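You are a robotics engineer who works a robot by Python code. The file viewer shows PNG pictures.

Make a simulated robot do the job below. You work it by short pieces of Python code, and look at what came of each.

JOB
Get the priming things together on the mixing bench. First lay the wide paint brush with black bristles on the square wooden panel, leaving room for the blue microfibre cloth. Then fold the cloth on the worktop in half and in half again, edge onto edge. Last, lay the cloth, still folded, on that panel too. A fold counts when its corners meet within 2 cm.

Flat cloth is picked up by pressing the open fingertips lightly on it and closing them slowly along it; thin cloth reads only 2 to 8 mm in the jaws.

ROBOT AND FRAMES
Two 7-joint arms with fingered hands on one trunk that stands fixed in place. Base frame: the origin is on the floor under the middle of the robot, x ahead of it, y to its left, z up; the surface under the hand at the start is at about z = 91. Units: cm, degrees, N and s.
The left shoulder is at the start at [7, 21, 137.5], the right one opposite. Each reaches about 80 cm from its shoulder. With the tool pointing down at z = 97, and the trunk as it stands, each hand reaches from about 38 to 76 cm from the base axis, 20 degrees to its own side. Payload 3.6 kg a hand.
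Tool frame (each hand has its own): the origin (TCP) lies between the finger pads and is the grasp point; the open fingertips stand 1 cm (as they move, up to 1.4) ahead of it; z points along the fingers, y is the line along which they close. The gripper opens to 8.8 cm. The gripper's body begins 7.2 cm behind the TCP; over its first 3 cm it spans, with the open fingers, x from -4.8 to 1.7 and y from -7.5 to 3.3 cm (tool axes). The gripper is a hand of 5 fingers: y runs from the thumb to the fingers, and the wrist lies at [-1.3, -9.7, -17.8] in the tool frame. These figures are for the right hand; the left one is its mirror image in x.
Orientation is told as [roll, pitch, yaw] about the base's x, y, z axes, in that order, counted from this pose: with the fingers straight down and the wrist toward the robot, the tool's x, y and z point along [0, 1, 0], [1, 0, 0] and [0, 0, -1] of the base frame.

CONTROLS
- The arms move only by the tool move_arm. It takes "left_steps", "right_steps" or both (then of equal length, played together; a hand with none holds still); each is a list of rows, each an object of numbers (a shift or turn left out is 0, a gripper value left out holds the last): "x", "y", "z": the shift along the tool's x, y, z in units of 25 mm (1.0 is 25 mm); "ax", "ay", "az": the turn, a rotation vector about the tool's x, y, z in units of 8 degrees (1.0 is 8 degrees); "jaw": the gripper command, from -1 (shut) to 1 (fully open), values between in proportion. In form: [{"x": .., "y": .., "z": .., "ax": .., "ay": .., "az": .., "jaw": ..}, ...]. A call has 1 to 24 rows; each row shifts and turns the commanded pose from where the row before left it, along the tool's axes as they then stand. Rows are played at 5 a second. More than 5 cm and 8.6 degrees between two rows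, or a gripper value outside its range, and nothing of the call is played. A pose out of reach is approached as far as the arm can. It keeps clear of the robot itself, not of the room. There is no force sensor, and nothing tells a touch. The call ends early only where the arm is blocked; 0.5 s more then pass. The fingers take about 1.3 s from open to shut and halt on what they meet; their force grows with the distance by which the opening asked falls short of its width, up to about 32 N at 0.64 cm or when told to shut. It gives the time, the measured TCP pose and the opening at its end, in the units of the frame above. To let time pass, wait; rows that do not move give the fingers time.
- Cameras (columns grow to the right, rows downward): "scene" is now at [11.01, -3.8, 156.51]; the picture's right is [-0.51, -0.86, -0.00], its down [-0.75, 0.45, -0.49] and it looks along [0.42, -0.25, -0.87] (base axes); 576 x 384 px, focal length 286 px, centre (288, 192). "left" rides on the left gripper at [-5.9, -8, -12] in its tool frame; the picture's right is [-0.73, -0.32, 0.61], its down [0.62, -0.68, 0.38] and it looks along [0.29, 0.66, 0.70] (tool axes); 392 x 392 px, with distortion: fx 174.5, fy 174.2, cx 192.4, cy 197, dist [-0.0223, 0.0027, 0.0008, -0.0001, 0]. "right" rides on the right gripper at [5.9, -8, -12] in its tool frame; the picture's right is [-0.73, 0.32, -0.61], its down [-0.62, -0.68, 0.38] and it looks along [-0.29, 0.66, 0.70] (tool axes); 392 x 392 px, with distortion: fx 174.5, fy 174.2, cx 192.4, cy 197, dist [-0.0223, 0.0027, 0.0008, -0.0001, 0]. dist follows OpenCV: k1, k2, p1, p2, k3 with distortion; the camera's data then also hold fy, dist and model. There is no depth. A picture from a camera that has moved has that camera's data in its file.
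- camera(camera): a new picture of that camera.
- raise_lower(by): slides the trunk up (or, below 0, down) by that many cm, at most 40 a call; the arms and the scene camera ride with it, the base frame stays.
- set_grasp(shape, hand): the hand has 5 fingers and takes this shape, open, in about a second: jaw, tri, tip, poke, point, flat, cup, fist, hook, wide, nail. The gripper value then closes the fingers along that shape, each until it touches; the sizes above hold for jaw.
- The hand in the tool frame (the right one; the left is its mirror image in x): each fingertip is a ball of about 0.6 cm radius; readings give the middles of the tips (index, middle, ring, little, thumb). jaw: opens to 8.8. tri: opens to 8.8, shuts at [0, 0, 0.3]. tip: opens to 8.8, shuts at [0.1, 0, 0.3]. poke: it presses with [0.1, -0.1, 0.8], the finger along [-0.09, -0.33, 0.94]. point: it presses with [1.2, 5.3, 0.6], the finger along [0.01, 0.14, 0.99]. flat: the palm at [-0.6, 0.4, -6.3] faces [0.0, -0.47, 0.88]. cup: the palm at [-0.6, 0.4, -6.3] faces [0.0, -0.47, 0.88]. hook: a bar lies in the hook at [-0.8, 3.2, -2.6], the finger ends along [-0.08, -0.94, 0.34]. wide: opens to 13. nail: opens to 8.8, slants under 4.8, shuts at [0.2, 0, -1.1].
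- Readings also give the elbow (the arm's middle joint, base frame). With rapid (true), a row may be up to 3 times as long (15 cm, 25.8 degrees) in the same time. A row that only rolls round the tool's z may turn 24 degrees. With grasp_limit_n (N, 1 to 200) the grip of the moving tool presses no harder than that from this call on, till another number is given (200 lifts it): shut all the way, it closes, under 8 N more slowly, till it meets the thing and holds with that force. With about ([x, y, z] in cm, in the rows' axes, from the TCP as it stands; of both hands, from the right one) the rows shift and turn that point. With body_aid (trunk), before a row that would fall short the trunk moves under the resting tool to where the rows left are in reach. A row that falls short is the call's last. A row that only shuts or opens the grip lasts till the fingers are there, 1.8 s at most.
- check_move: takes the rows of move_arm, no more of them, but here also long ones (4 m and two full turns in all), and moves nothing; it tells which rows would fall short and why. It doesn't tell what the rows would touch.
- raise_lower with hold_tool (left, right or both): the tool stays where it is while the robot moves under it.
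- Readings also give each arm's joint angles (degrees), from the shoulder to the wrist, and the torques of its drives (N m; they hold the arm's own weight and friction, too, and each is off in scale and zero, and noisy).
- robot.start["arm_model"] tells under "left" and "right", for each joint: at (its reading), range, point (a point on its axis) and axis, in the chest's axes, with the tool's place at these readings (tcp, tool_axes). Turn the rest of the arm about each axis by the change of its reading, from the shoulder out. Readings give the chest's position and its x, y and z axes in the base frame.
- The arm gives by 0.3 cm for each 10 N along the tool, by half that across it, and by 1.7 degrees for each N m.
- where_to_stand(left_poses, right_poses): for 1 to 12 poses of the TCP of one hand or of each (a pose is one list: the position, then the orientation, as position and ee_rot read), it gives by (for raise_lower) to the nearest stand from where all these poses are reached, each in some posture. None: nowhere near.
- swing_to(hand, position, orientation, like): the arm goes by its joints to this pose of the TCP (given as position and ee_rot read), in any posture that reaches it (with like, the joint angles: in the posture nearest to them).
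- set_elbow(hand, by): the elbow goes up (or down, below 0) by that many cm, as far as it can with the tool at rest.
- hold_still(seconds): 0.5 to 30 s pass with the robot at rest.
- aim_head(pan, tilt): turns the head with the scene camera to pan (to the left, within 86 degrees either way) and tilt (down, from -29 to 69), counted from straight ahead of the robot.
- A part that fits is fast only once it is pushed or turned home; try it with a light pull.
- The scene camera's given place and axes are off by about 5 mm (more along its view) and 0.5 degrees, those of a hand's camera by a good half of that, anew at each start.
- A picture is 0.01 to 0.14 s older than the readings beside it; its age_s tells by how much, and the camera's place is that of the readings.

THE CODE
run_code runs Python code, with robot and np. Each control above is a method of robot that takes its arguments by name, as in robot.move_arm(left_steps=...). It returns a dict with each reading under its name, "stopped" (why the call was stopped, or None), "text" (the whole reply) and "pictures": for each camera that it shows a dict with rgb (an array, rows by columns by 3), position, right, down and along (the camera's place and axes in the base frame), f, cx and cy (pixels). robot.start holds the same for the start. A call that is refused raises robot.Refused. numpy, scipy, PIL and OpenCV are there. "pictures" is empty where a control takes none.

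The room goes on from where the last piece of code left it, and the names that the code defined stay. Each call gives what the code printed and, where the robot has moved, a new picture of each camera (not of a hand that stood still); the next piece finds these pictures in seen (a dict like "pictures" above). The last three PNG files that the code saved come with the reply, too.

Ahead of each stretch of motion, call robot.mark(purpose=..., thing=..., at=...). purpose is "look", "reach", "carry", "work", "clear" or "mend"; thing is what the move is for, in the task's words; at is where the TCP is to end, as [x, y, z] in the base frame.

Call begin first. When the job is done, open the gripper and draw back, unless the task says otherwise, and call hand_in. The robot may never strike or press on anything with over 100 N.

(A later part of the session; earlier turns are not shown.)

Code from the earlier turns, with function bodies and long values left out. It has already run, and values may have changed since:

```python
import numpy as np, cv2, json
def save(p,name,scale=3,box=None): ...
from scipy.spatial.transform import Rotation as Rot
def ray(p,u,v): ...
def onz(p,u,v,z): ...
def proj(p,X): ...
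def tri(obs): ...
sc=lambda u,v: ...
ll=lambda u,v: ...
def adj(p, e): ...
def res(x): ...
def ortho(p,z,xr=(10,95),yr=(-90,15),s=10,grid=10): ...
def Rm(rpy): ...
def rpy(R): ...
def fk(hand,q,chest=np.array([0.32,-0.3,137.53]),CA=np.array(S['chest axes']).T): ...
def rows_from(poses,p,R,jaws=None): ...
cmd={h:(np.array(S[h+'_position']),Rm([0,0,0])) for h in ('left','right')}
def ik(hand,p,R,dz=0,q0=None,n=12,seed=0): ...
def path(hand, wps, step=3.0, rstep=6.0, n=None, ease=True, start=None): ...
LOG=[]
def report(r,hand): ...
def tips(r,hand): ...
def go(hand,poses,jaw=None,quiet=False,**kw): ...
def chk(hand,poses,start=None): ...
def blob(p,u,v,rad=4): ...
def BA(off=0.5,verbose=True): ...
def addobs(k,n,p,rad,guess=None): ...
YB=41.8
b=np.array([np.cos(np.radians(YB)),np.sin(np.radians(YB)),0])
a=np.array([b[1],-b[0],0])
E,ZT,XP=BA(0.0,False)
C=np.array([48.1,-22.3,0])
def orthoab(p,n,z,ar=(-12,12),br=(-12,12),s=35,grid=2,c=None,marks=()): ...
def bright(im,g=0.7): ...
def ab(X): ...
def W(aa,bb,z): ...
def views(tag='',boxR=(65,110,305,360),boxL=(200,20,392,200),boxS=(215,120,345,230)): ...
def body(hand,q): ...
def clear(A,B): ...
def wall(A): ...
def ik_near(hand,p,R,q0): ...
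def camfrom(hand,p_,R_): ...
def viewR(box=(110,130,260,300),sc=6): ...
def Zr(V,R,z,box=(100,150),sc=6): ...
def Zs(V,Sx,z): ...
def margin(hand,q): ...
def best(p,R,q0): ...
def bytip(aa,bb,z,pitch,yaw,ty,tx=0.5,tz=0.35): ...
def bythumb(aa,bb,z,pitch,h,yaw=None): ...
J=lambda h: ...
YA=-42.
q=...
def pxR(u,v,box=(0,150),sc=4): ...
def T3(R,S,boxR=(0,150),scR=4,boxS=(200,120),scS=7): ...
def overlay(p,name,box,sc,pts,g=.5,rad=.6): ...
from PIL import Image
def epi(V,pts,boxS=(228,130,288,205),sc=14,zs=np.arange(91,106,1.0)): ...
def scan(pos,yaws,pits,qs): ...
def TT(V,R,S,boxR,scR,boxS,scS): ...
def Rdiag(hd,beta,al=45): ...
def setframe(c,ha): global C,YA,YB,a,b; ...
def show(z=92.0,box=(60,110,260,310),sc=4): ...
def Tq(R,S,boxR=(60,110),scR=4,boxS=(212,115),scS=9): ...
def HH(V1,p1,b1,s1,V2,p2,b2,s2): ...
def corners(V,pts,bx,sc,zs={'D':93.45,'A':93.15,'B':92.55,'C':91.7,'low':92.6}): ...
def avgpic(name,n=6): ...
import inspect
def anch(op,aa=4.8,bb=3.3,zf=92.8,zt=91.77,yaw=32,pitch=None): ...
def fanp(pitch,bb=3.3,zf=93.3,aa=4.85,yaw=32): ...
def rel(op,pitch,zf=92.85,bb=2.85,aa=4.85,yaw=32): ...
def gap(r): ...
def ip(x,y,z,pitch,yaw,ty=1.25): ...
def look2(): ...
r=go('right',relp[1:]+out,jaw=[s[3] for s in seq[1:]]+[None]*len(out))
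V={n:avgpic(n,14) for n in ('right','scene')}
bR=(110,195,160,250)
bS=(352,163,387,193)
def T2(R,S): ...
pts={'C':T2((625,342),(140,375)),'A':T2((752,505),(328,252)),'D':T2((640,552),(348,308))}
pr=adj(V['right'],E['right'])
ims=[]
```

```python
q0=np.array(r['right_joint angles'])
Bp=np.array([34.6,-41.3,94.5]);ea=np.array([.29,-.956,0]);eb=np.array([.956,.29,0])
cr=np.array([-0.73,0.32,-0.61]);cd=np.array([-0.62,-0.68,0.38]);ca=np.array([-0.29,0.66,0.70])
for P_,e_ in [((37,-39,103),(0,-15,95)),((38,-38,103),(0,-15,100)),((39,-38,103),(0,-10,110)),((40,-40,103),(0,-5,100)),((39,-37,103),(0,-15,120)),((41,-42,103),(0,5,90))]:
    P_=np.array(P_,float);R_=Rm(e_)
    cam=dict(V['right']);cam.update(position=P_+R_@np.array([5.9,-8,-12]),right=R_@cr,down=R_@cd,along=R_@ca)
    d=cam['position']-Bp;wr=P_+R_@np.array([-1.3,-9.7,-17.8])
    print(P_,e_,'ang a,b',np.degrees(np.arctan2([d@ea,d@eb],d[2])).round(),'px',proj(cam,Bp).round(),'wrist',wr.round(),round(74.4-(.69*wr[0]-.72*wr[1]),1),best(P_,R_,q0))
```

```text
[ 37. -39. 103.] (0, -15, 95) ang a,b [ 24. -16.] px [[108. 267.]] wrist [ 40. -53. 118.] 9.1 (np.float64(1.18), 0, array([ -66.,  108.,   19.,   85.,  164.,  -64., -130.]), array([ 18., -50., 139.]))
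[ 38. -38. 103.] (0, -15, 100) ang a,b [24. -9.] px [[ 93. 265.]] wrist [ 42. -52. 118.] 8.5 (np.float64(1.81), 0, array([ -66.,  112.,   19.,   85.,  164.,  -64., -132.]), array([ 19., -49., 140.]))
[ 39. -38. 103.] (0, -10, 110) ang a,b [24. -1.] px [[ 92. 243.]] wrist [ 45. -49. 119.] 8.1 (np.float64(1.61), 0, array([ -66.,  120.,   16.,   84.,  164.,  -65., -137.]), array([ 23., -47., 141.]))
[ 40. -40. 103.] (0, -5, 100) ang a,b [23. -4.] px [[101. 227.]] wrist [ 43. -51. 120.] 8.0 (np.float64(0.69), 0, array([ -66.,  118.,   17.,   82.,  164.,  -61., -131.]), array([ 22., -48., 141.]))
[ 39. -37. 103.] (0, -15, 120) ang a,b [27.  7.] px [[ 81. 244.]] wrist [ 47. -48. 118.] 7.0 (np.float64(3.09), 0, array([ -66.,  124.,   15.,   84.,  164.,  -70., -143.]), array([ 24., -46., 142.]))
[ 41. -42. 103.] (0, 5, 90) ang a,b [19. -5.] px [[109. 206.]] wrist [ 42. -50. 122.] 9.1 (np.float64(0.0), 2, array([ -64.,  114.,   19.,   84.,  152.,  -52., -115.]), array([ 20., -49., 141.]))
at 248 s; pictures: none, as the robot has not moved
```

```python
for P_,e_ in [((41,-42,103),(0,5,85)),((42,-43,103),(0,8,75)),((43,-44,103),(0,10,70)),((43,-42,102),(0,10,85)),((44,-43,103),(0,15,80)),((45,-45,103),(0,20,65)),((42,-41,101.5),(0,5,85))]:
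    P_=np.array(P_,float);R_=Rm(e_)
    cam=dict(V['right']);cam.update(position=P_+R_@np.array([5.9,-8,-12]),right=R_@cr,down=R_@cd,along=R_@ca)
    d=cam['position']-Bp;wr=P_+R_@np.array([-1.3,-9.7,-17.8])
    ps=path('right',[(P_,e_)],step=3,rstep=7)
    o=robot.check_move(right_steps=rows_from(ps,*cmd['right']))
    print(P_,e_,'ang a,b',np.degrees(np.arctan2([d@ea,d@eb],d[2])).round(),'px',proj(cam,Bp).round(),'wrist',wr.round(),round(74.4-(.69*wr[0]-.72*wr[1]),1),best(P_,R_,q0)[1:],len(ps),o['text'][:60])
```

```text
[ 41. -42. 103.] (0, 5, 85) ang a,b [18. -6.] px [[105. 209.]] wrist [ 42. -50. 122.] 9.6 (3, array([ -63.,  113.,   19.,   86.,  152.,  -50., -110.]), array([ 20., -49., 141.])) 13 every row is in reach
right fingertips at the last pose, as 
[ 42. -43. 103.] (0, 8, 75) ang a,b [16. -5.] px [[ 97. 203.]] wrist [ 41. -50. 122.] 9.7 (5, array([-61., 112.,  18.,  86., 148., -45., -99.]), array([ 19., -49., 141.])) 11 every row is in reach
right fingertips at the last pose, as 
[ 43. -44. 103.] (0, 10, 70) ang a,b [16. -2.] px [[ 89. 195.]] wrist [ 42. -51. 122.] 9.0 (4, array([-62., 113.,  18.,  85., 148., -43., -94.]), array([ 20., -49., 141.])) 11 every row is in reach
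right fingertips at the last pose, as 
[ 43. -42. 102.] (0, 10, 85) ang a,b [17.  1.] px [[ 94. 192.]] wrist [ 44. -49. 121.] 9.3 (0, array([ -66.,  119.,   19.,   83.,  152.,  -46., -108.]), array([ 23., -47., 141.])) 13 every row is in reach
right fingertips at the last pose, as 
[ 44. -43. 103.] (0, 15, 80) ang a,b [15.  3.] px [[ 90. 184.]] wrist [ 44. -48. 123.] 9.2 (3, array([-63., 120.,  18.,  84., 146., -44., -97.]), array([ 23., -47., 142.])) 12 every row is in reach
right fingertips at the last pose, as 
[ 45. -45. 103.] (0, 20, 65) ang a,b [13.  6.] px [[ 77. 178.]] wrist [ 45. -48. 123.] 8.6 (3, array([-63., 121.,  16.,  83., 142., -39., -80.]), array([ 23., -47., 143.])) 10 every row is in reach
right fingertips at the last pose, as 
[ 42.  -41.  101.5] (0, 5, 85) ang a,b [17. -3.] px [[ 94. 208.]] wrist [ 43. -49. 120.] 9.6 (0, array([ -66.,  119.,   16.,   84.,  162.,  -46., -117.]), array([ 22., -48., 141.])) 13 every row is in reach
right fingertips at the last pose, as
at 248 s; pictures: scene
```

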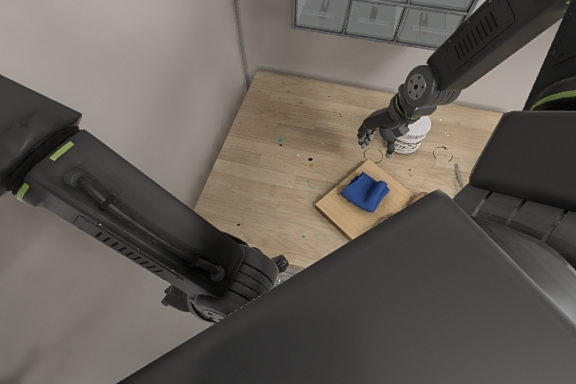

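```python
Vtop=V
tgt=(np.array([43,-43.2,103.0]),(0,10,73))
ps=path('right',[tgt],step=3,rstep=7)
robot.mark(purpose='clear',thing='blue microfibre cloth',at=[float(x) for x in tgt[0]])
r=go('right',ps,jaw=1.0)
V={n:avgpic(n,14) for n in ('right','scene')}
u,v=proj(V['right'],Bp)[0].astype(int)
bR2=(u-30,v-28,u+30,v+28);print(bR2,V['right']['position'])
im=V['right']['rgb'][bR2[1]:bR2[3],bR2[0]:bR2[2]].astype(float)
save((255*np.clip(im/[150,150,160],0,1)**0.5).astype(np.uint8),'a.png',18)
save(bright(V['right']['rgb'],.6),'c.png',6,(0,120,180,310))
Image.fromarray(ortho(adj(dict(V['right'],rgb=bright(V['right']['rgb'],.5)),E['right']),94.6,xr=(24,40),yr=(-47,-31),s=55,grid=1)).save('b.png')
```

```text
t 250.2 stopped None
  position [43.07, -43.13, 102.94]
  ee_rot [0.0, 10.0, 73.1]
  opening 8.21
  fingertips [[0.56, 4.66, 0.24], [-1.0, 4.97, 0.41], [-2.32, 5.16, 0.12], [-3.63, 4.54, -1.52], [-0.03, -4.93, 0.14]]
  joint angles [-65.2, 110.5, 26.2, 86.1, 139.8, -45.4, -90.6]
  joint torques [12.03, 3.55, 3.81, -1.33, 0.22, 0.02, -0.05]
  elbow [18.89, -49.14, 139.89]
  cmd [ 43.  -43.2 103. ] [-0. 10. 73.] chest [0.34, -0.24, 137.4]
(np.int64(55), np.int64(171), np.int64(115), np.int64(227)) [ 35.97 -46.77 116.09]
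at 250 s; pictures: scene, right, a.png, c.png, b.png
```

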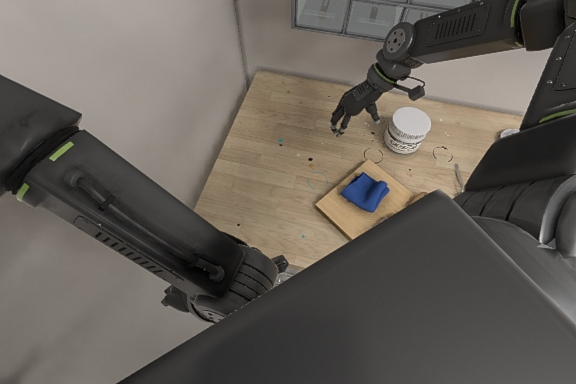

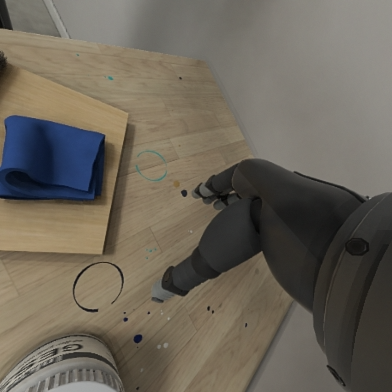

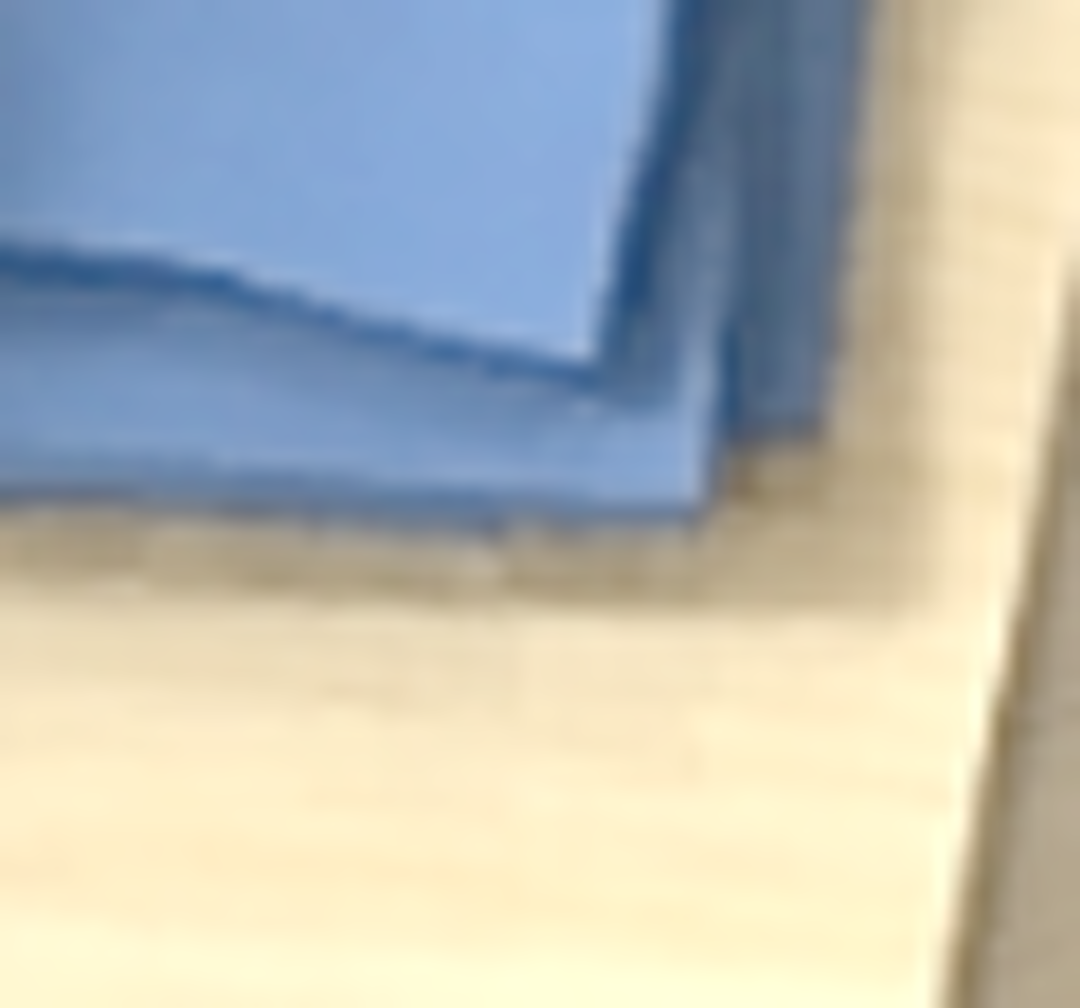

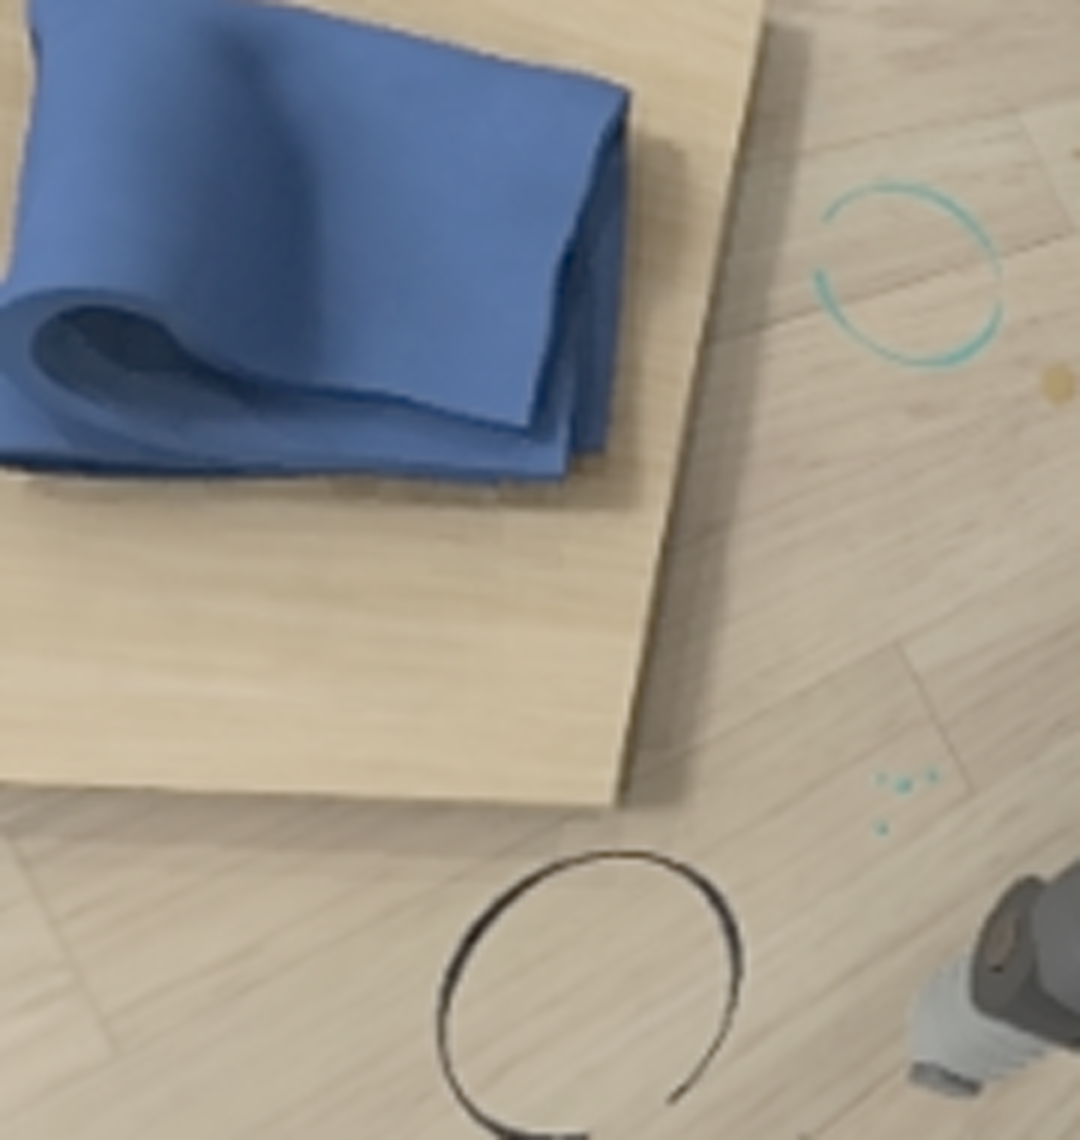

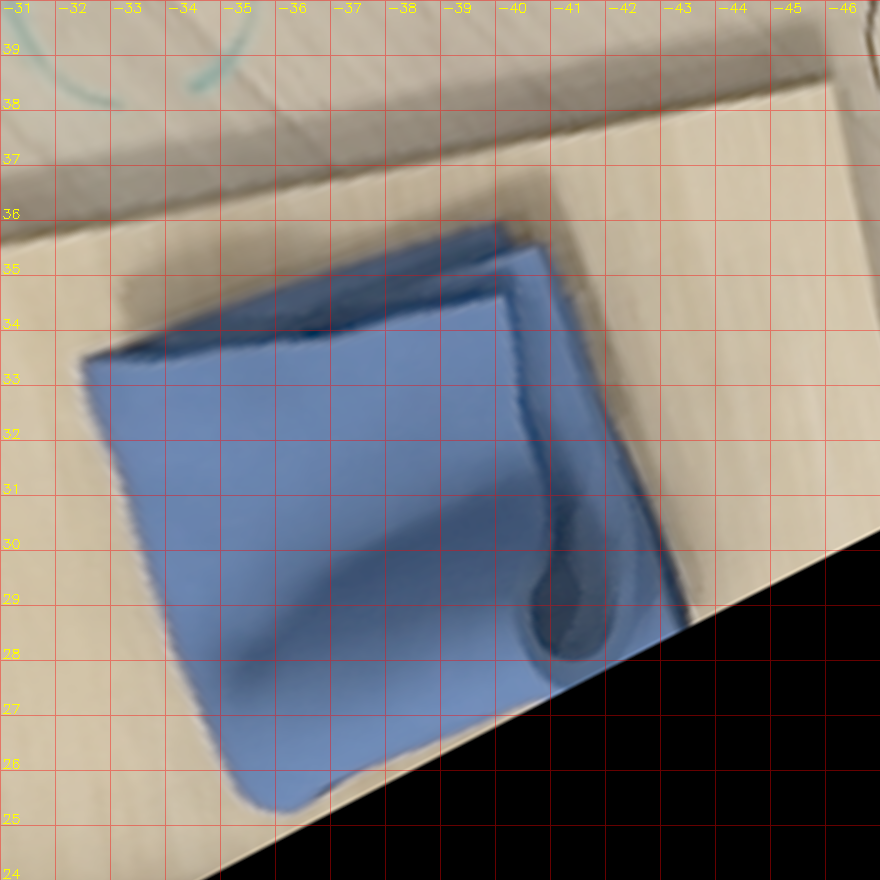

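```python
p1_=adj(Vtop['right'],E['right']);p2_=adj(V['right'],E['right'])
Q={}
for k,(u1,u2) in {'C':((625,342),(824,425)),'A':((752,505),(706,498)),'D':((640,552),(594,362))}.items():
    X,e=tri([(p1_,*pxR(*u1,bR[:2],20)),(p2_,*pxR(*u2,bR2[:2],18))]);Q[k]=X;print(k,X.round(2),np.round(e,2))
for zb in (94.0,94.3,94.6):
    Q['B']=onz(p2_,*pxR(503,538,bR2[:2],18),zb)
    print(zb,Q['B'].round(2),{k+l:(round(float(np.linalg.norm((Q[k]-Q[l])[:2])),2),round(float(np.linalg.norm(Q[k]-Q[l])),2)) for k,l in ('CD','CA','CB','AD','AB','BD')})
```

```text
C [ 35.88 -39.93  94.15] [0.11 0.11]
A [ 35.48 -41.05  95.63] [0.11 0.11]
D [ 34.67 -40.74  96.36] [0.12 0.12]
94.0 [ 34.6  -41.22  94.  ] {'CD': (1.46, 2.65), 'CA': (1.19, 1.9), 'CB': (1.82, 1.82), 'AD': (0.87, 1.13), 'AB': (0.9, 1.86), 'BD': (0.48, 2.41)}
94.3 [ 34.62 -41.29  94.3 ] {'CD': (1.46, 2.65), 'CA': (1.19, 1.9), 'CB': (1.86, 1.86), 'AD': (0.87, 1.13), 'AB': (0.9, 1.6), 'BD': (0.55, 2.13)}
94.6 [ 34.64 -41.36  94.6 ] {'CD': (1.46, 2.65), 'CA': (1.19, 1.9), 'CB': (1.9, 1.95), 'AD': (0.87, 1.13), 'AB': (0.9, 1.37), 'BD': (0.62, 1.87)}
at 250 s; pictures: none, as the robot has not moved
```

```python
Pp=avgpic('right',30);p2_=adj(Pp,E['right'])
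g=Pp['rgb'].astype(float)
bl=(g[...,2]-g[...,0])
np.set_printoptions(linewidth=250)
print('cols',list(range(74,104)))
for v_ in range(191,204): print(v_,' '.join('%4d'%x for x in bl[v_,74:104]))
for zc,zb in ((93.85,94.0),(93.85,94.3),(94.15,94.3),(94.15,94.6)):
    c_=onz(p2_,*pxR(826,425,bR2[:2],18),zc);b_=onz(p2_,*pxR(503,536,bR2[:2],18),zb);print(zc,zb,((b_-c_)@ea).round(2),((b_-c_)@eb).round(2),np.linalg.norm((b_-c_)[:2]).round(2))
im=Pp['rgb'][186:208,68:106].astype(float)
Image.fromarray(cv2.resize((255*np.clip(im/[150,150,160],0,1)**0.5).astype(np.uint8),None,fx=30,fy=30,interpolation=cv2.INTER_LANCZOS4)).save('a.png')
```

```text
cols [74, 75, 76, 77, 78, 79, 80, 81, 82, 83, 84, 85, 86, 87, 88, 89, 90, 91, 92, 93, 94, 95, 96, 97, 98, 99, 100, 101, 102, 103]
191   49   49   48   48   48   47   47   47   47   49   49   50   49   45   40   35   34   37   42   45   40   31   26   25   26   26   17    0  -18  -28
192   52   53   51   51   50   49   49   48   47   47   47   46   45   43   40   38   39   41   46   47   41   31   26   26   26   24   13   -4  -20  -29
193   56   55   55   55   53   52   52   51   50   49   49   48   47   47   46   45   45   48   51   50   41   30   25   24   25   21   10   -9  -23  -30
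194   58   58   58   58   56   56   55   53   53   52   53   52   52   54   53   53   55   56   57   52   39   26   19   17   17   13    2  -14  -27  -32
195   59   60   60   59   58   58   57   57   57   56   56   56   57   59   59   60   61   62   60   51   34   17    8    4    2   -1   -9  -21  -30  -33
196   56   57   58   58   58   59   59   58   59   58   58   59   60   61   62   63   64   65   62   49   26    5   -6  -10  -13  -16  -20  -26  -32  -34
197   48   50   51   53   53   53   54   54   55   55   54   55   57   59   60   61   61   62   58   43   17   -5  -15  -19  -22  -23  -26  -29  -32  -34
198   38   40   41   42   43   43   45   45   44   43   43   45   47   49   50   50   51   51   47   33    8  -11  -20  -23  -25  -26  -28  -31  -32  -35
199   24   25   27   28   29   30   31   31   29   26   24   26   29   30   31   30   31   30   27   17   -3  -18  -24  -26  -28  -29  -30  -32  -33  -34
200    4    5    8    9   10   11   13   14   11    6    2    3    6    7    6    6    5    5    3   -4  -14  -23  -27  -30  -30  -32  -33  -33  -35  -36
201  -14  -13  -12  -11   -9   -9   -8   -7   -8  -12  -14  -14  -13  -12  -13  -14  -15  -16  -16  -19  -24  -28  -30  -31  -33  -33  -34  -35  -36  -38
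202  -23  -22  -22  -22  -21  -21  -21  -21  -21  -22  -23  -23  -23  -22  -23  -24  -24  -25  -25  -26  -28  -30  -32  -32  -34  -34  -35  -36  -37  -38
203  -28  -28  -28  -26  -27  -27  -28  -28  -28  -28  -27  -27  -27  -28  -27  -28  -28  -29  -29  -30  -31  -32  -33  -34  -34  -36  -37  -37  -38  -39
93.85 94.0 0.97 -1.74 2.0
93.85 94.3 1.05 -1.74 2.04
94.15 94.3 0.96 -1.72 1.97
94.15 94.6 1.04 -1.72 2.01
at 250 s; pictures: a.png
```

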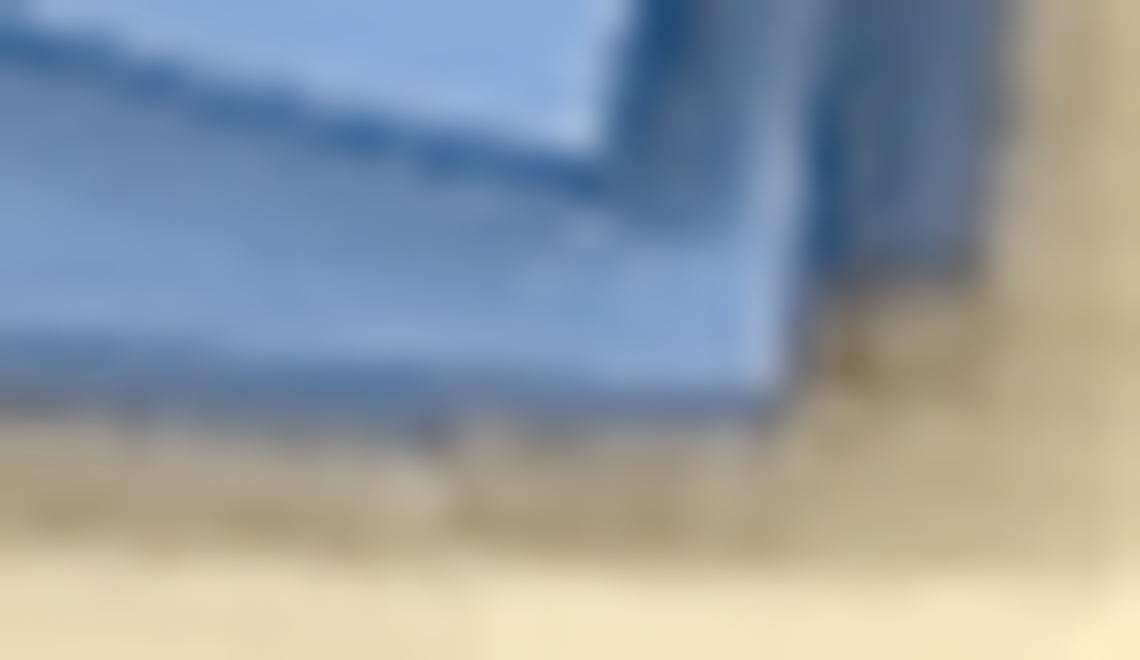

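```python
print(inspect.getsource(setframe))
setframe(np.array([35.88,-39.98,0]),-68.6)
print(C,a,b,YA,YB)
Vside=dict(V,right=Pp)
def fp(aa,bb,h,pitch=48,yaw=None,ty=3.05,roll=0):
    R=Rm([0,pitch,YA if yaw is None else yaw]);R=Rot.from_rotvec(np.radians(roll)*a).as_matrix()@R
    return (W(aa,bb,93.4+h)-R@np.array([0.5,ty,0.28]),R)
pre=fp(2.6,-2.9,1.3)
w=[(np.array([40,-42.5,103.0]),(0,22,15)),(np.array([36,-43,101.5]),(0,40,-48)),fp(3.0,-2.9,3.3),pre]
ps=path('right',w,step=2.5,rstep=8.0,ease=False,n=23)
o=chk('right',ps+[fp(0.8,-2.9,0.7),fp(0,-2.9,2.3),fp(-0.4,-1.6,2.3)])
q=np.array(r['right_joint angles'])
for P_,R_ in ps[::3]+[ps[-1]]:
    s=best(P_,R_,q);q=s[2];print(P_.round(1),rpy(R_).round(),s)
rows=rows_from(ps,*cmd['right']);print([round(8*np.linalg.norm([x['ax'],x['ay'],x['az']]),1) for x in rows])
Image.fromarray(np.hstack([orthoab(Vtop['right'],'right',94.5,ar=(-10,4),br=(-11,3),s=44,grid=1),orthoab(Pp,'right',94.5,ar=(-10,4),br=(-11,3),s=44,grid=1)])).save('b.png')
Image.fromarray(np.hstack([ortho(adj(V[n],E[n]),z_,xr=(25,52),yr=(-70,-40),s=18,grid=2) for n,z_ in (('scene',102),('right',91.2))])).save('c.png')
```

```text
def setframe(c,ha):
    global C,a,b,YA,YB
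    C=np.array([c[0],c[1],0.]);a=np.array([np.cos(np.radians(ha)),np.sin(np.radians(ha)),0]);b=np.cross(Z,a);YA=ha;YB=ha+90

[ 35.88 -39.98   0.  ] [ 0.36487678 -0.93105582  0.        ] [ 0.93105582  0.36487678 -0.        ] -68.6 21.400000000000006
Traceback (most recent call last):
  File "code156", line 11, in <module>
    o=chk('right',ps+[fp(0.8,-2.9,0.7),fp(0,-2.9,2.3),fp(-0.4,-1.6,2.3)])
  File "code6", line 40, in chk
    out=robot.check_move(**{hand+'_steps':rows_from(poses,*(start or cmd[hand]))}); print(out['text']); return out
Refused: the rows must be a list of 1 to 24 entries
at 250 s; pictures: none, as the robot has not moved
```

```python
o=chk('right',ps[1::2]+[ps[-1],fp(0.8,-2.9,0.7),fp(0,-2.9,2.3),fp(-0.4,-1.6,2.3)])
q=np.array(r['right_joint angles'])
for P_,R_ in ps[::3]+[ps[-1]]:
    s=best(P_,R_,q);q=s[2];print(P_.round(1),rpy(R_).round(),s)
rows=rows_from(ps,*cmd['right']);print([round(8*np.linalg.norm([x['ax'],x['ay'],x['az']]),1) for x in rows])
Image.fromarray(np.hstack([orthoab(Vtop['right'],'right',94.5,ar=(-10,4),br=(-11,3),s=44,grid=1),orthoab(Pp,'right',94.5,ar=(-10,4),br=(-11,3),s=44,grid=1)])).save('b.png')
Image.fromarray(np.hstack([ortho(adj(V[n],E[n]),z_,xr=(25,52),yr=(-70,-40),s=18,grid=2) for n,z_ in (('scene',102),('right',91.2))])).save('c.png')
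```

```text
every row is in reach
right fingertips at the last pose, as now bent (base frame): [[34.7, -41.1, 94.5], [33.3, -41.8, 94.2], [32.2, -42.6, 94.3], [31.3, -43.8, 95.8], [31.9, -35.4, 101.8]]
[ 42.7 -43.1 103. ] [-0. 12. 66.] (np.float64(0.0), 7, array([-59., 112.,  17.,  89., 142., -39., -85.]), array([ 19., -49., 142.]))
[ 41.7 -42.7 103. ] [-0. 16. 46.] (np.float64(0.0), 15, array([-51., 113.,   8.,  98., 126., -28., -51.]), array([ 19., -49., 143.]))
[ 40.7 -42.5 103. ] [-0. 20. 27.] (np.float64(0.0), 19, array([-47., 117.,   2., 103., 108., -23., -12.]), array([ 19., -48., 145.]))
[ 39.6 -42.5 103. ] [ 0. 23.  8.] (np.float64(0.0), 20, array([-46., 116.,   1., 105.,  94., -27.,  20.]), array([ 19., -49., 145.]))
[ 38.5 -42.7 102.7] [  2.  28. -12.] (np.float64(0.0), 20, array([-46., 115.,   2., 104.,  93., -33.,  39.]), array([ 19., -49., 145.]))
[ 37.3 -42.9 102.2] [  2.  34. -31.] (np.float64(0.0), 18, array([-48., 115.,   3., 102., 100., -38.,  51.]), array([ 19., -49., 144.]))
[ 35.7 -43.  101.4] [ -0.  41. -51.] (np.float64(0.0), 16, array([-50., 113.,   3.,  99., 108., -42.,  61.]), array([ 18., -49., 143.]))
[ 33.1 -42.3  99.2] [ -0.  48. -69.] (np.float64(0.0), 15, array([-51., 106.,   2.,  98., 113., -42.,  69.]), array([ 16., -50., 141.]))
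[ 33.  -41.9  97.2] [ -0.  48. -69.] (np.float64(0.0), 7, array([-59., 111.,   3.,  96., 119., -35.,  66.]), array([ 18., -50., 141.]))
[np.float64(6.9), np.float64(6.9), np.float64(6.8), np.float64(6.8), np.float64(6.7), np.float64(6.7), np.float64(6.6), np.float64(6.6), np.float64(6.5), np.float64(6.6), np.float64(6.7), np.float64(6.8), np.float64(6.8), np.float64(6.8), np.float64(6.8), np.float64(6.8), np.float64(6.7), np.float64(6.5), np.float64(6.6), np.float64(8.3), np.float64(7.6), np.float64(3.4), np.float64(0.0)]
at 250 s; pictures: scene, b.png, c.png
```

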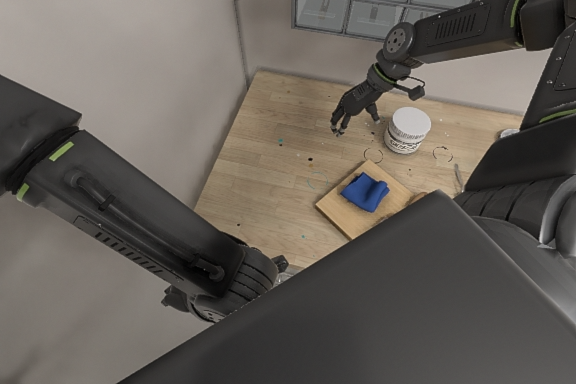

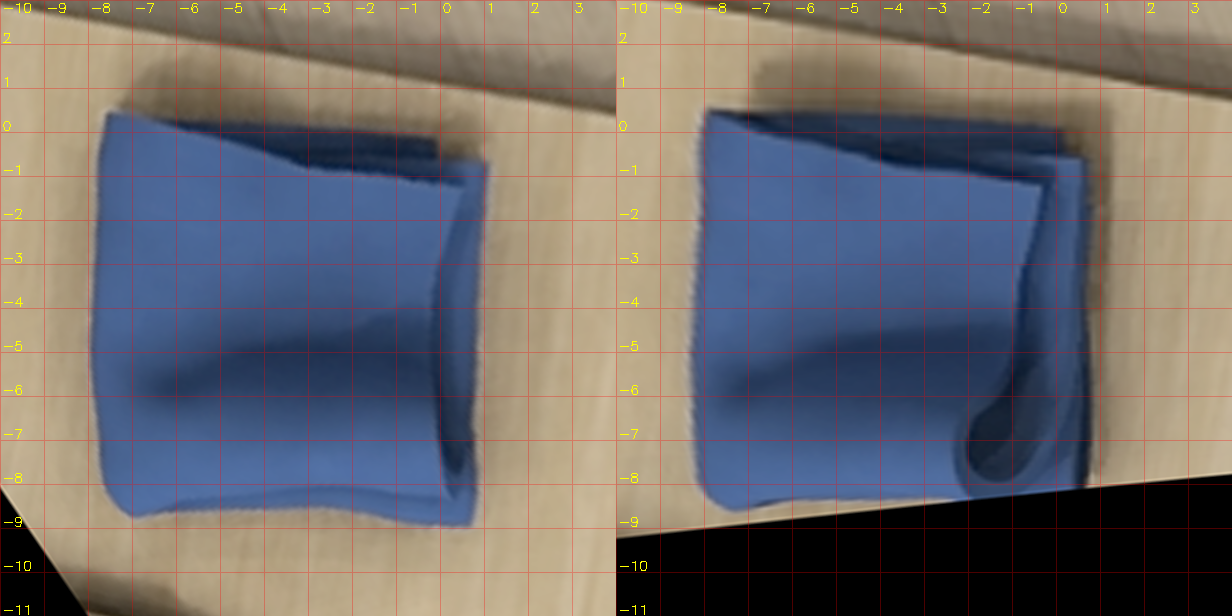

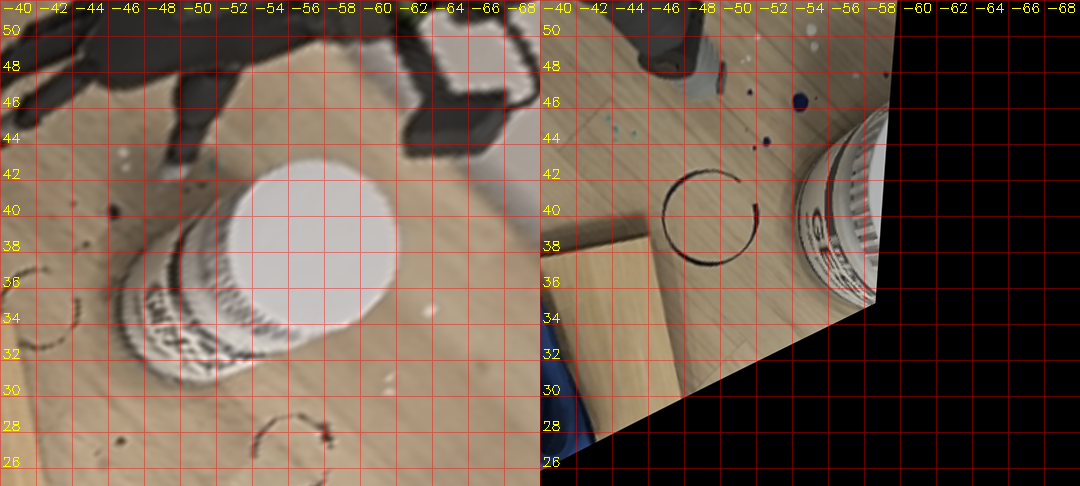

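```python
pre=fp(2.5,-2.9,1.5)
w=[(np.array([39.5,-42.3,102.8]),(0,24,12)),(np.array([35.5,-42.6,100.8]),(0,42,-50)),fp(2.9,-2.9,2.9),pre]
ps=path('right',w,step=1.8,rstep=8.0,ease=False,n=24)
rows=rows_from(ps,*cmd['right']);print([round(float(8*np.linalg.norm([x['ax'],x['ay'],x['az']])),1) for x in rows])
robot.mark(purpose='mend',thing='blue microfibre cloth',at=[float(x) for x in pre[0]])
r=go('right',ps,jaw=list(np.linspace(1,0.1,11)[1:])+[None]*14)
print(ab(tips(r,'right')))
def look3(n=8,zo=94.4):
    V={k:avgpic(k,n) for k in ('right','scene')}
    im=V['right']['rgb'][150:270,130:250].astype(float)
    save((255*np.clip(im/[150,150,160],0,1)**0.55).astype(np.uint8),'a.png',9)
    Image.fromarray(np.hstack([orthoab(dict(V[k],rgb=bright(V[k]['rgb'],.8)),k,zo,ar=(-10,4),br=(-11,3),s=44,grid=1) for k in ('right','scene')])).save('b.png')
    print('cam',ab(V['right']['position']))
    return V
V=look3()
```

```text
[6.6, 6.6, 6.5, 6.5, 6.5, 6.4, 6.4, 6.3, 6.3, 6.2, 6.3, 6.4, 6.4, 6.5, 6.5, 6.5, 6.5, 6.4, 6.3, 6.2, 7.8, 7.4, 3.3, 0.0]
t 255.5 stopped None
  position [32.99, -41.85, 97.27]
  ee_rot [-0.5, 48.2, -68.8]
  opening 4.77
  fingertips [[0.56, 3.04, 0.37], [-0.83, 2.98, 0.32], [-2.27, 3.16, 0.05], [-3.55, 3.16, -1.08], [-0.03, -3.13, 0.27]]
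  joint angles [-58.3, 119.7, -5.3, 97.5, 133.9, -28.1, 57.3]
  joint torques [11.01, 4.12, 1.62, -1.02, -0.07, -0.04, -0.02]
  elbow [21.32, -47.56, 142.86]
  cmd [ 32.96 -41.84  97.35] [ -0.   48.  -68.6] chest [0.34, -0.26, 137.54]
[[ 2.44 -2.82 94.75]
 [ 2.44 -4.21 94.84]
 [ 2.76 -5.65 94.89]
 [ 3.61 -6.92 95.65]
 [-1.6  -3.4  99.42]]
cam [  4.27   2.63 111.19]
at 255 s; pictures: scene, right, a.png, b.png
```

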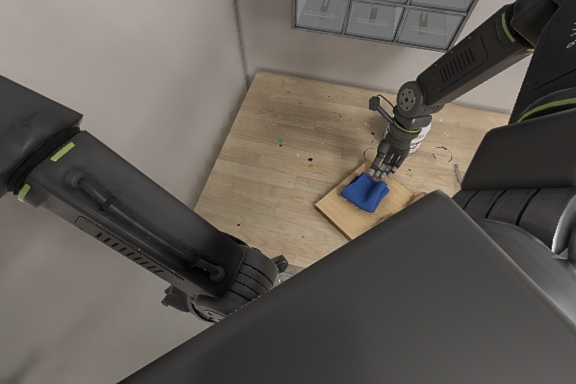

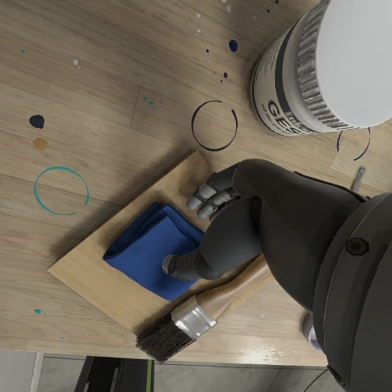

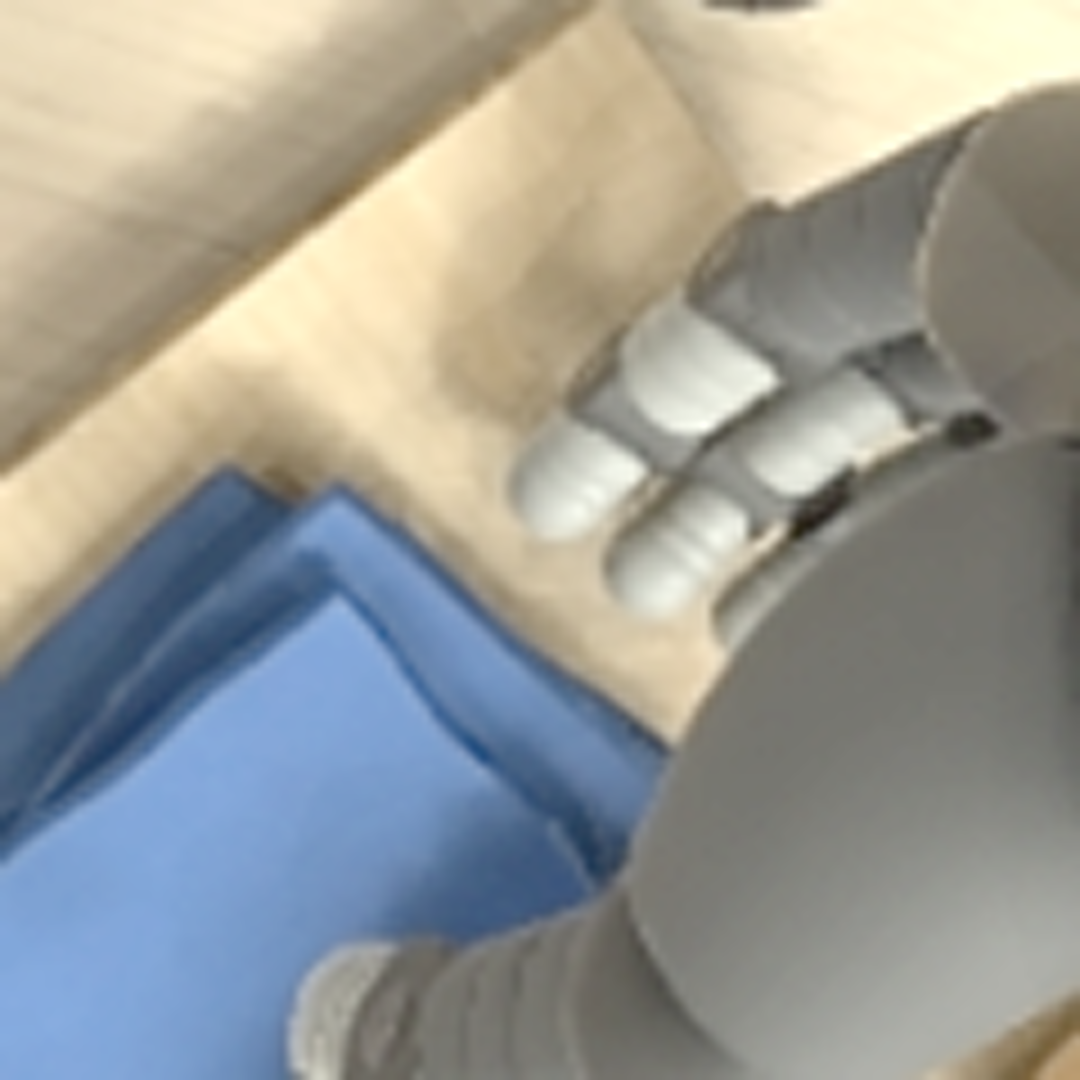

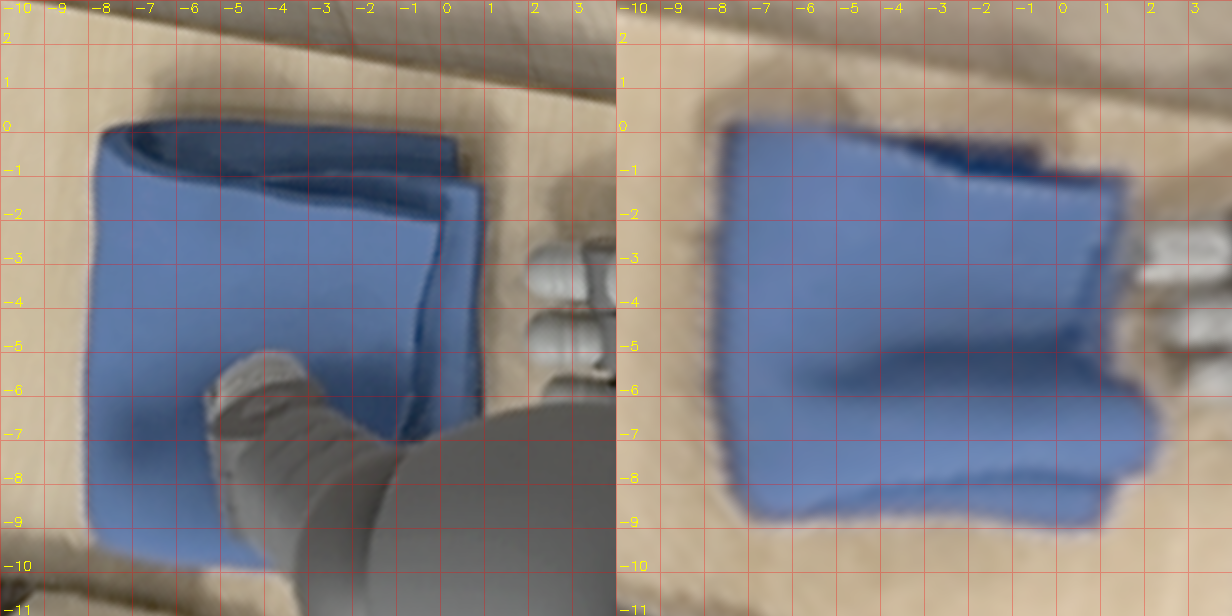

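```python
Vin=dict(V,right=avgpic('right',20))
bR3=(145,192,205,240)
im=Vin['right']['rgb'][bR3[1]:bR3[3],bR3[0]:bR3[2]].astype(float)
Image.fromarray(cv2.resize((255*np.clip(im/[150,150,160],0,1)**0.55).astype(np.uint8),None,fx=20,fy=20,interpolation=cv2.INTER_LANCZOS4)).save('a.png')
p3_=adj(Vin['right'],E['right'])
for k,(u1,u2,u3) in {'C':((625,342),(824,425),(228,468)),'A':((752,505),(706,498),(338,490)),'D':((640,552),(594,362),(338,594))}.items():
    X,e=tri([(p1_,*pxR(*u1,bR[:2],20)),(p2_,*pxR(*u2,bR2[:2],18)),(p3_,*pxR(*u3,(130,150),9))]);print(k,ab(X),np.round(e,2))
X,e=tri([(p2_,*pxR(503,536,bR2[:2],18)),(p3_,*pxR(403,522,(130,150),9))]);print('B',ab(X),np.round(e,2))
X,e=tri([(p2_,*pxR(822,442,bR2[:2],18)),(p3_,*pxR(228,463,(130,150),9))]);print('Cbot',ab(X),np.round(e,2))
```

```text
C [ 7.000e-02 -7.000e-02  9.423e+01] [0.11 0.21 0.26]
A [ 0.96 -0.84 95.7 ] [0.11 0.2  0.24]
D [ 0.35 -1.45 96.36] [0.09 0.18 0.16]
B [ 1.26 -1.67 95.88] [0.11 0.11]
Cbot [ 0.5  -0.   95.41] [0.1 0.1]
at 255 s; pictures: a.png
```

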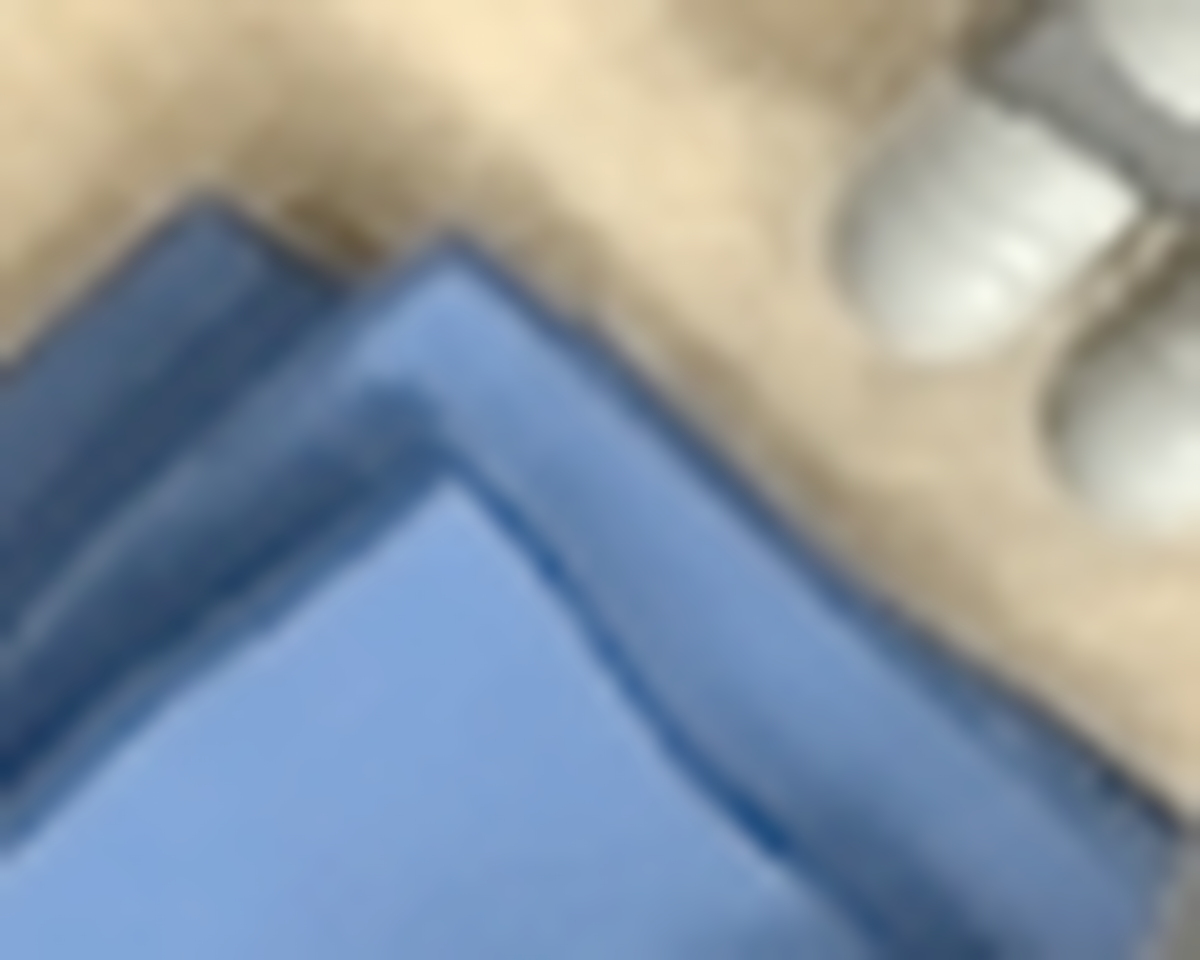

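```python
yw=YA-3
ps=[fp(2.1,-2.9,1.05,yaw=YA-1.5),fp(1.65,-2.9,0.82,yaw=yw),fp(1.3,-2.9,0.8,yaw=yw),fp(1.0,-2.9,0.82,yaw=yw),fp(0.75,-2.9,1.0,yaw=yw),fp(0.5,-2.9,1.25,yaw=yw),fp(0.3,-2.9,1.55,yaw=yw),fp(0.15,-2.9,1.85,yaw=yw)]
robot.mark(purpose='mend',thing='blue microfibre cloth',at=[float(x) for x in ps[-1][0]])
r=go('right',ps)
print(ab(tips(r,'right')))
V=look3()
```

```text
t 257.4 stopped None
  position [32.17, -39.57, 97.55]
  ee_rot [-0.1, 47.9, -71.5]
  opening 4.77
  fingertips [[0.56, 3.04, 0.37], [-0.83, 2.98, 0.32], [-2.27, 3.16, 0.05], [-3.55, 3.16, -1.08], [-0.03, -3.13, 0.27]]
  joint angles [-56.5, 122.8, -9.1, 103.7, 133.4, -22.0, 63.6]
  joint torques [11.4, 4.89, 1.87, -1.25, 0.11, -0.13, 0.0]
  elbow [22.16, -47.22, 143.81]
  cmd [ 32.18 -39.6   97.7 ] [  0.   48.  -71.6] chest [0.21, -0.22, 137.49]
[[ 5.000e-02 -2.840e+00  9.505e+01]
 [-2.000e-02 -4.220e+00  9.513e+01]
 [ 2.300e-01 -5.680e+00  9.517e+01]
 [ 1.010e+00 -7.000e+00  9.593e+01]
 [-4.030e+00 -3.220e+00  9.969e+01]]
cam [  2.28   2.53 111.57]
at 257 s; pictures: scene, right, a.png, b.png
```

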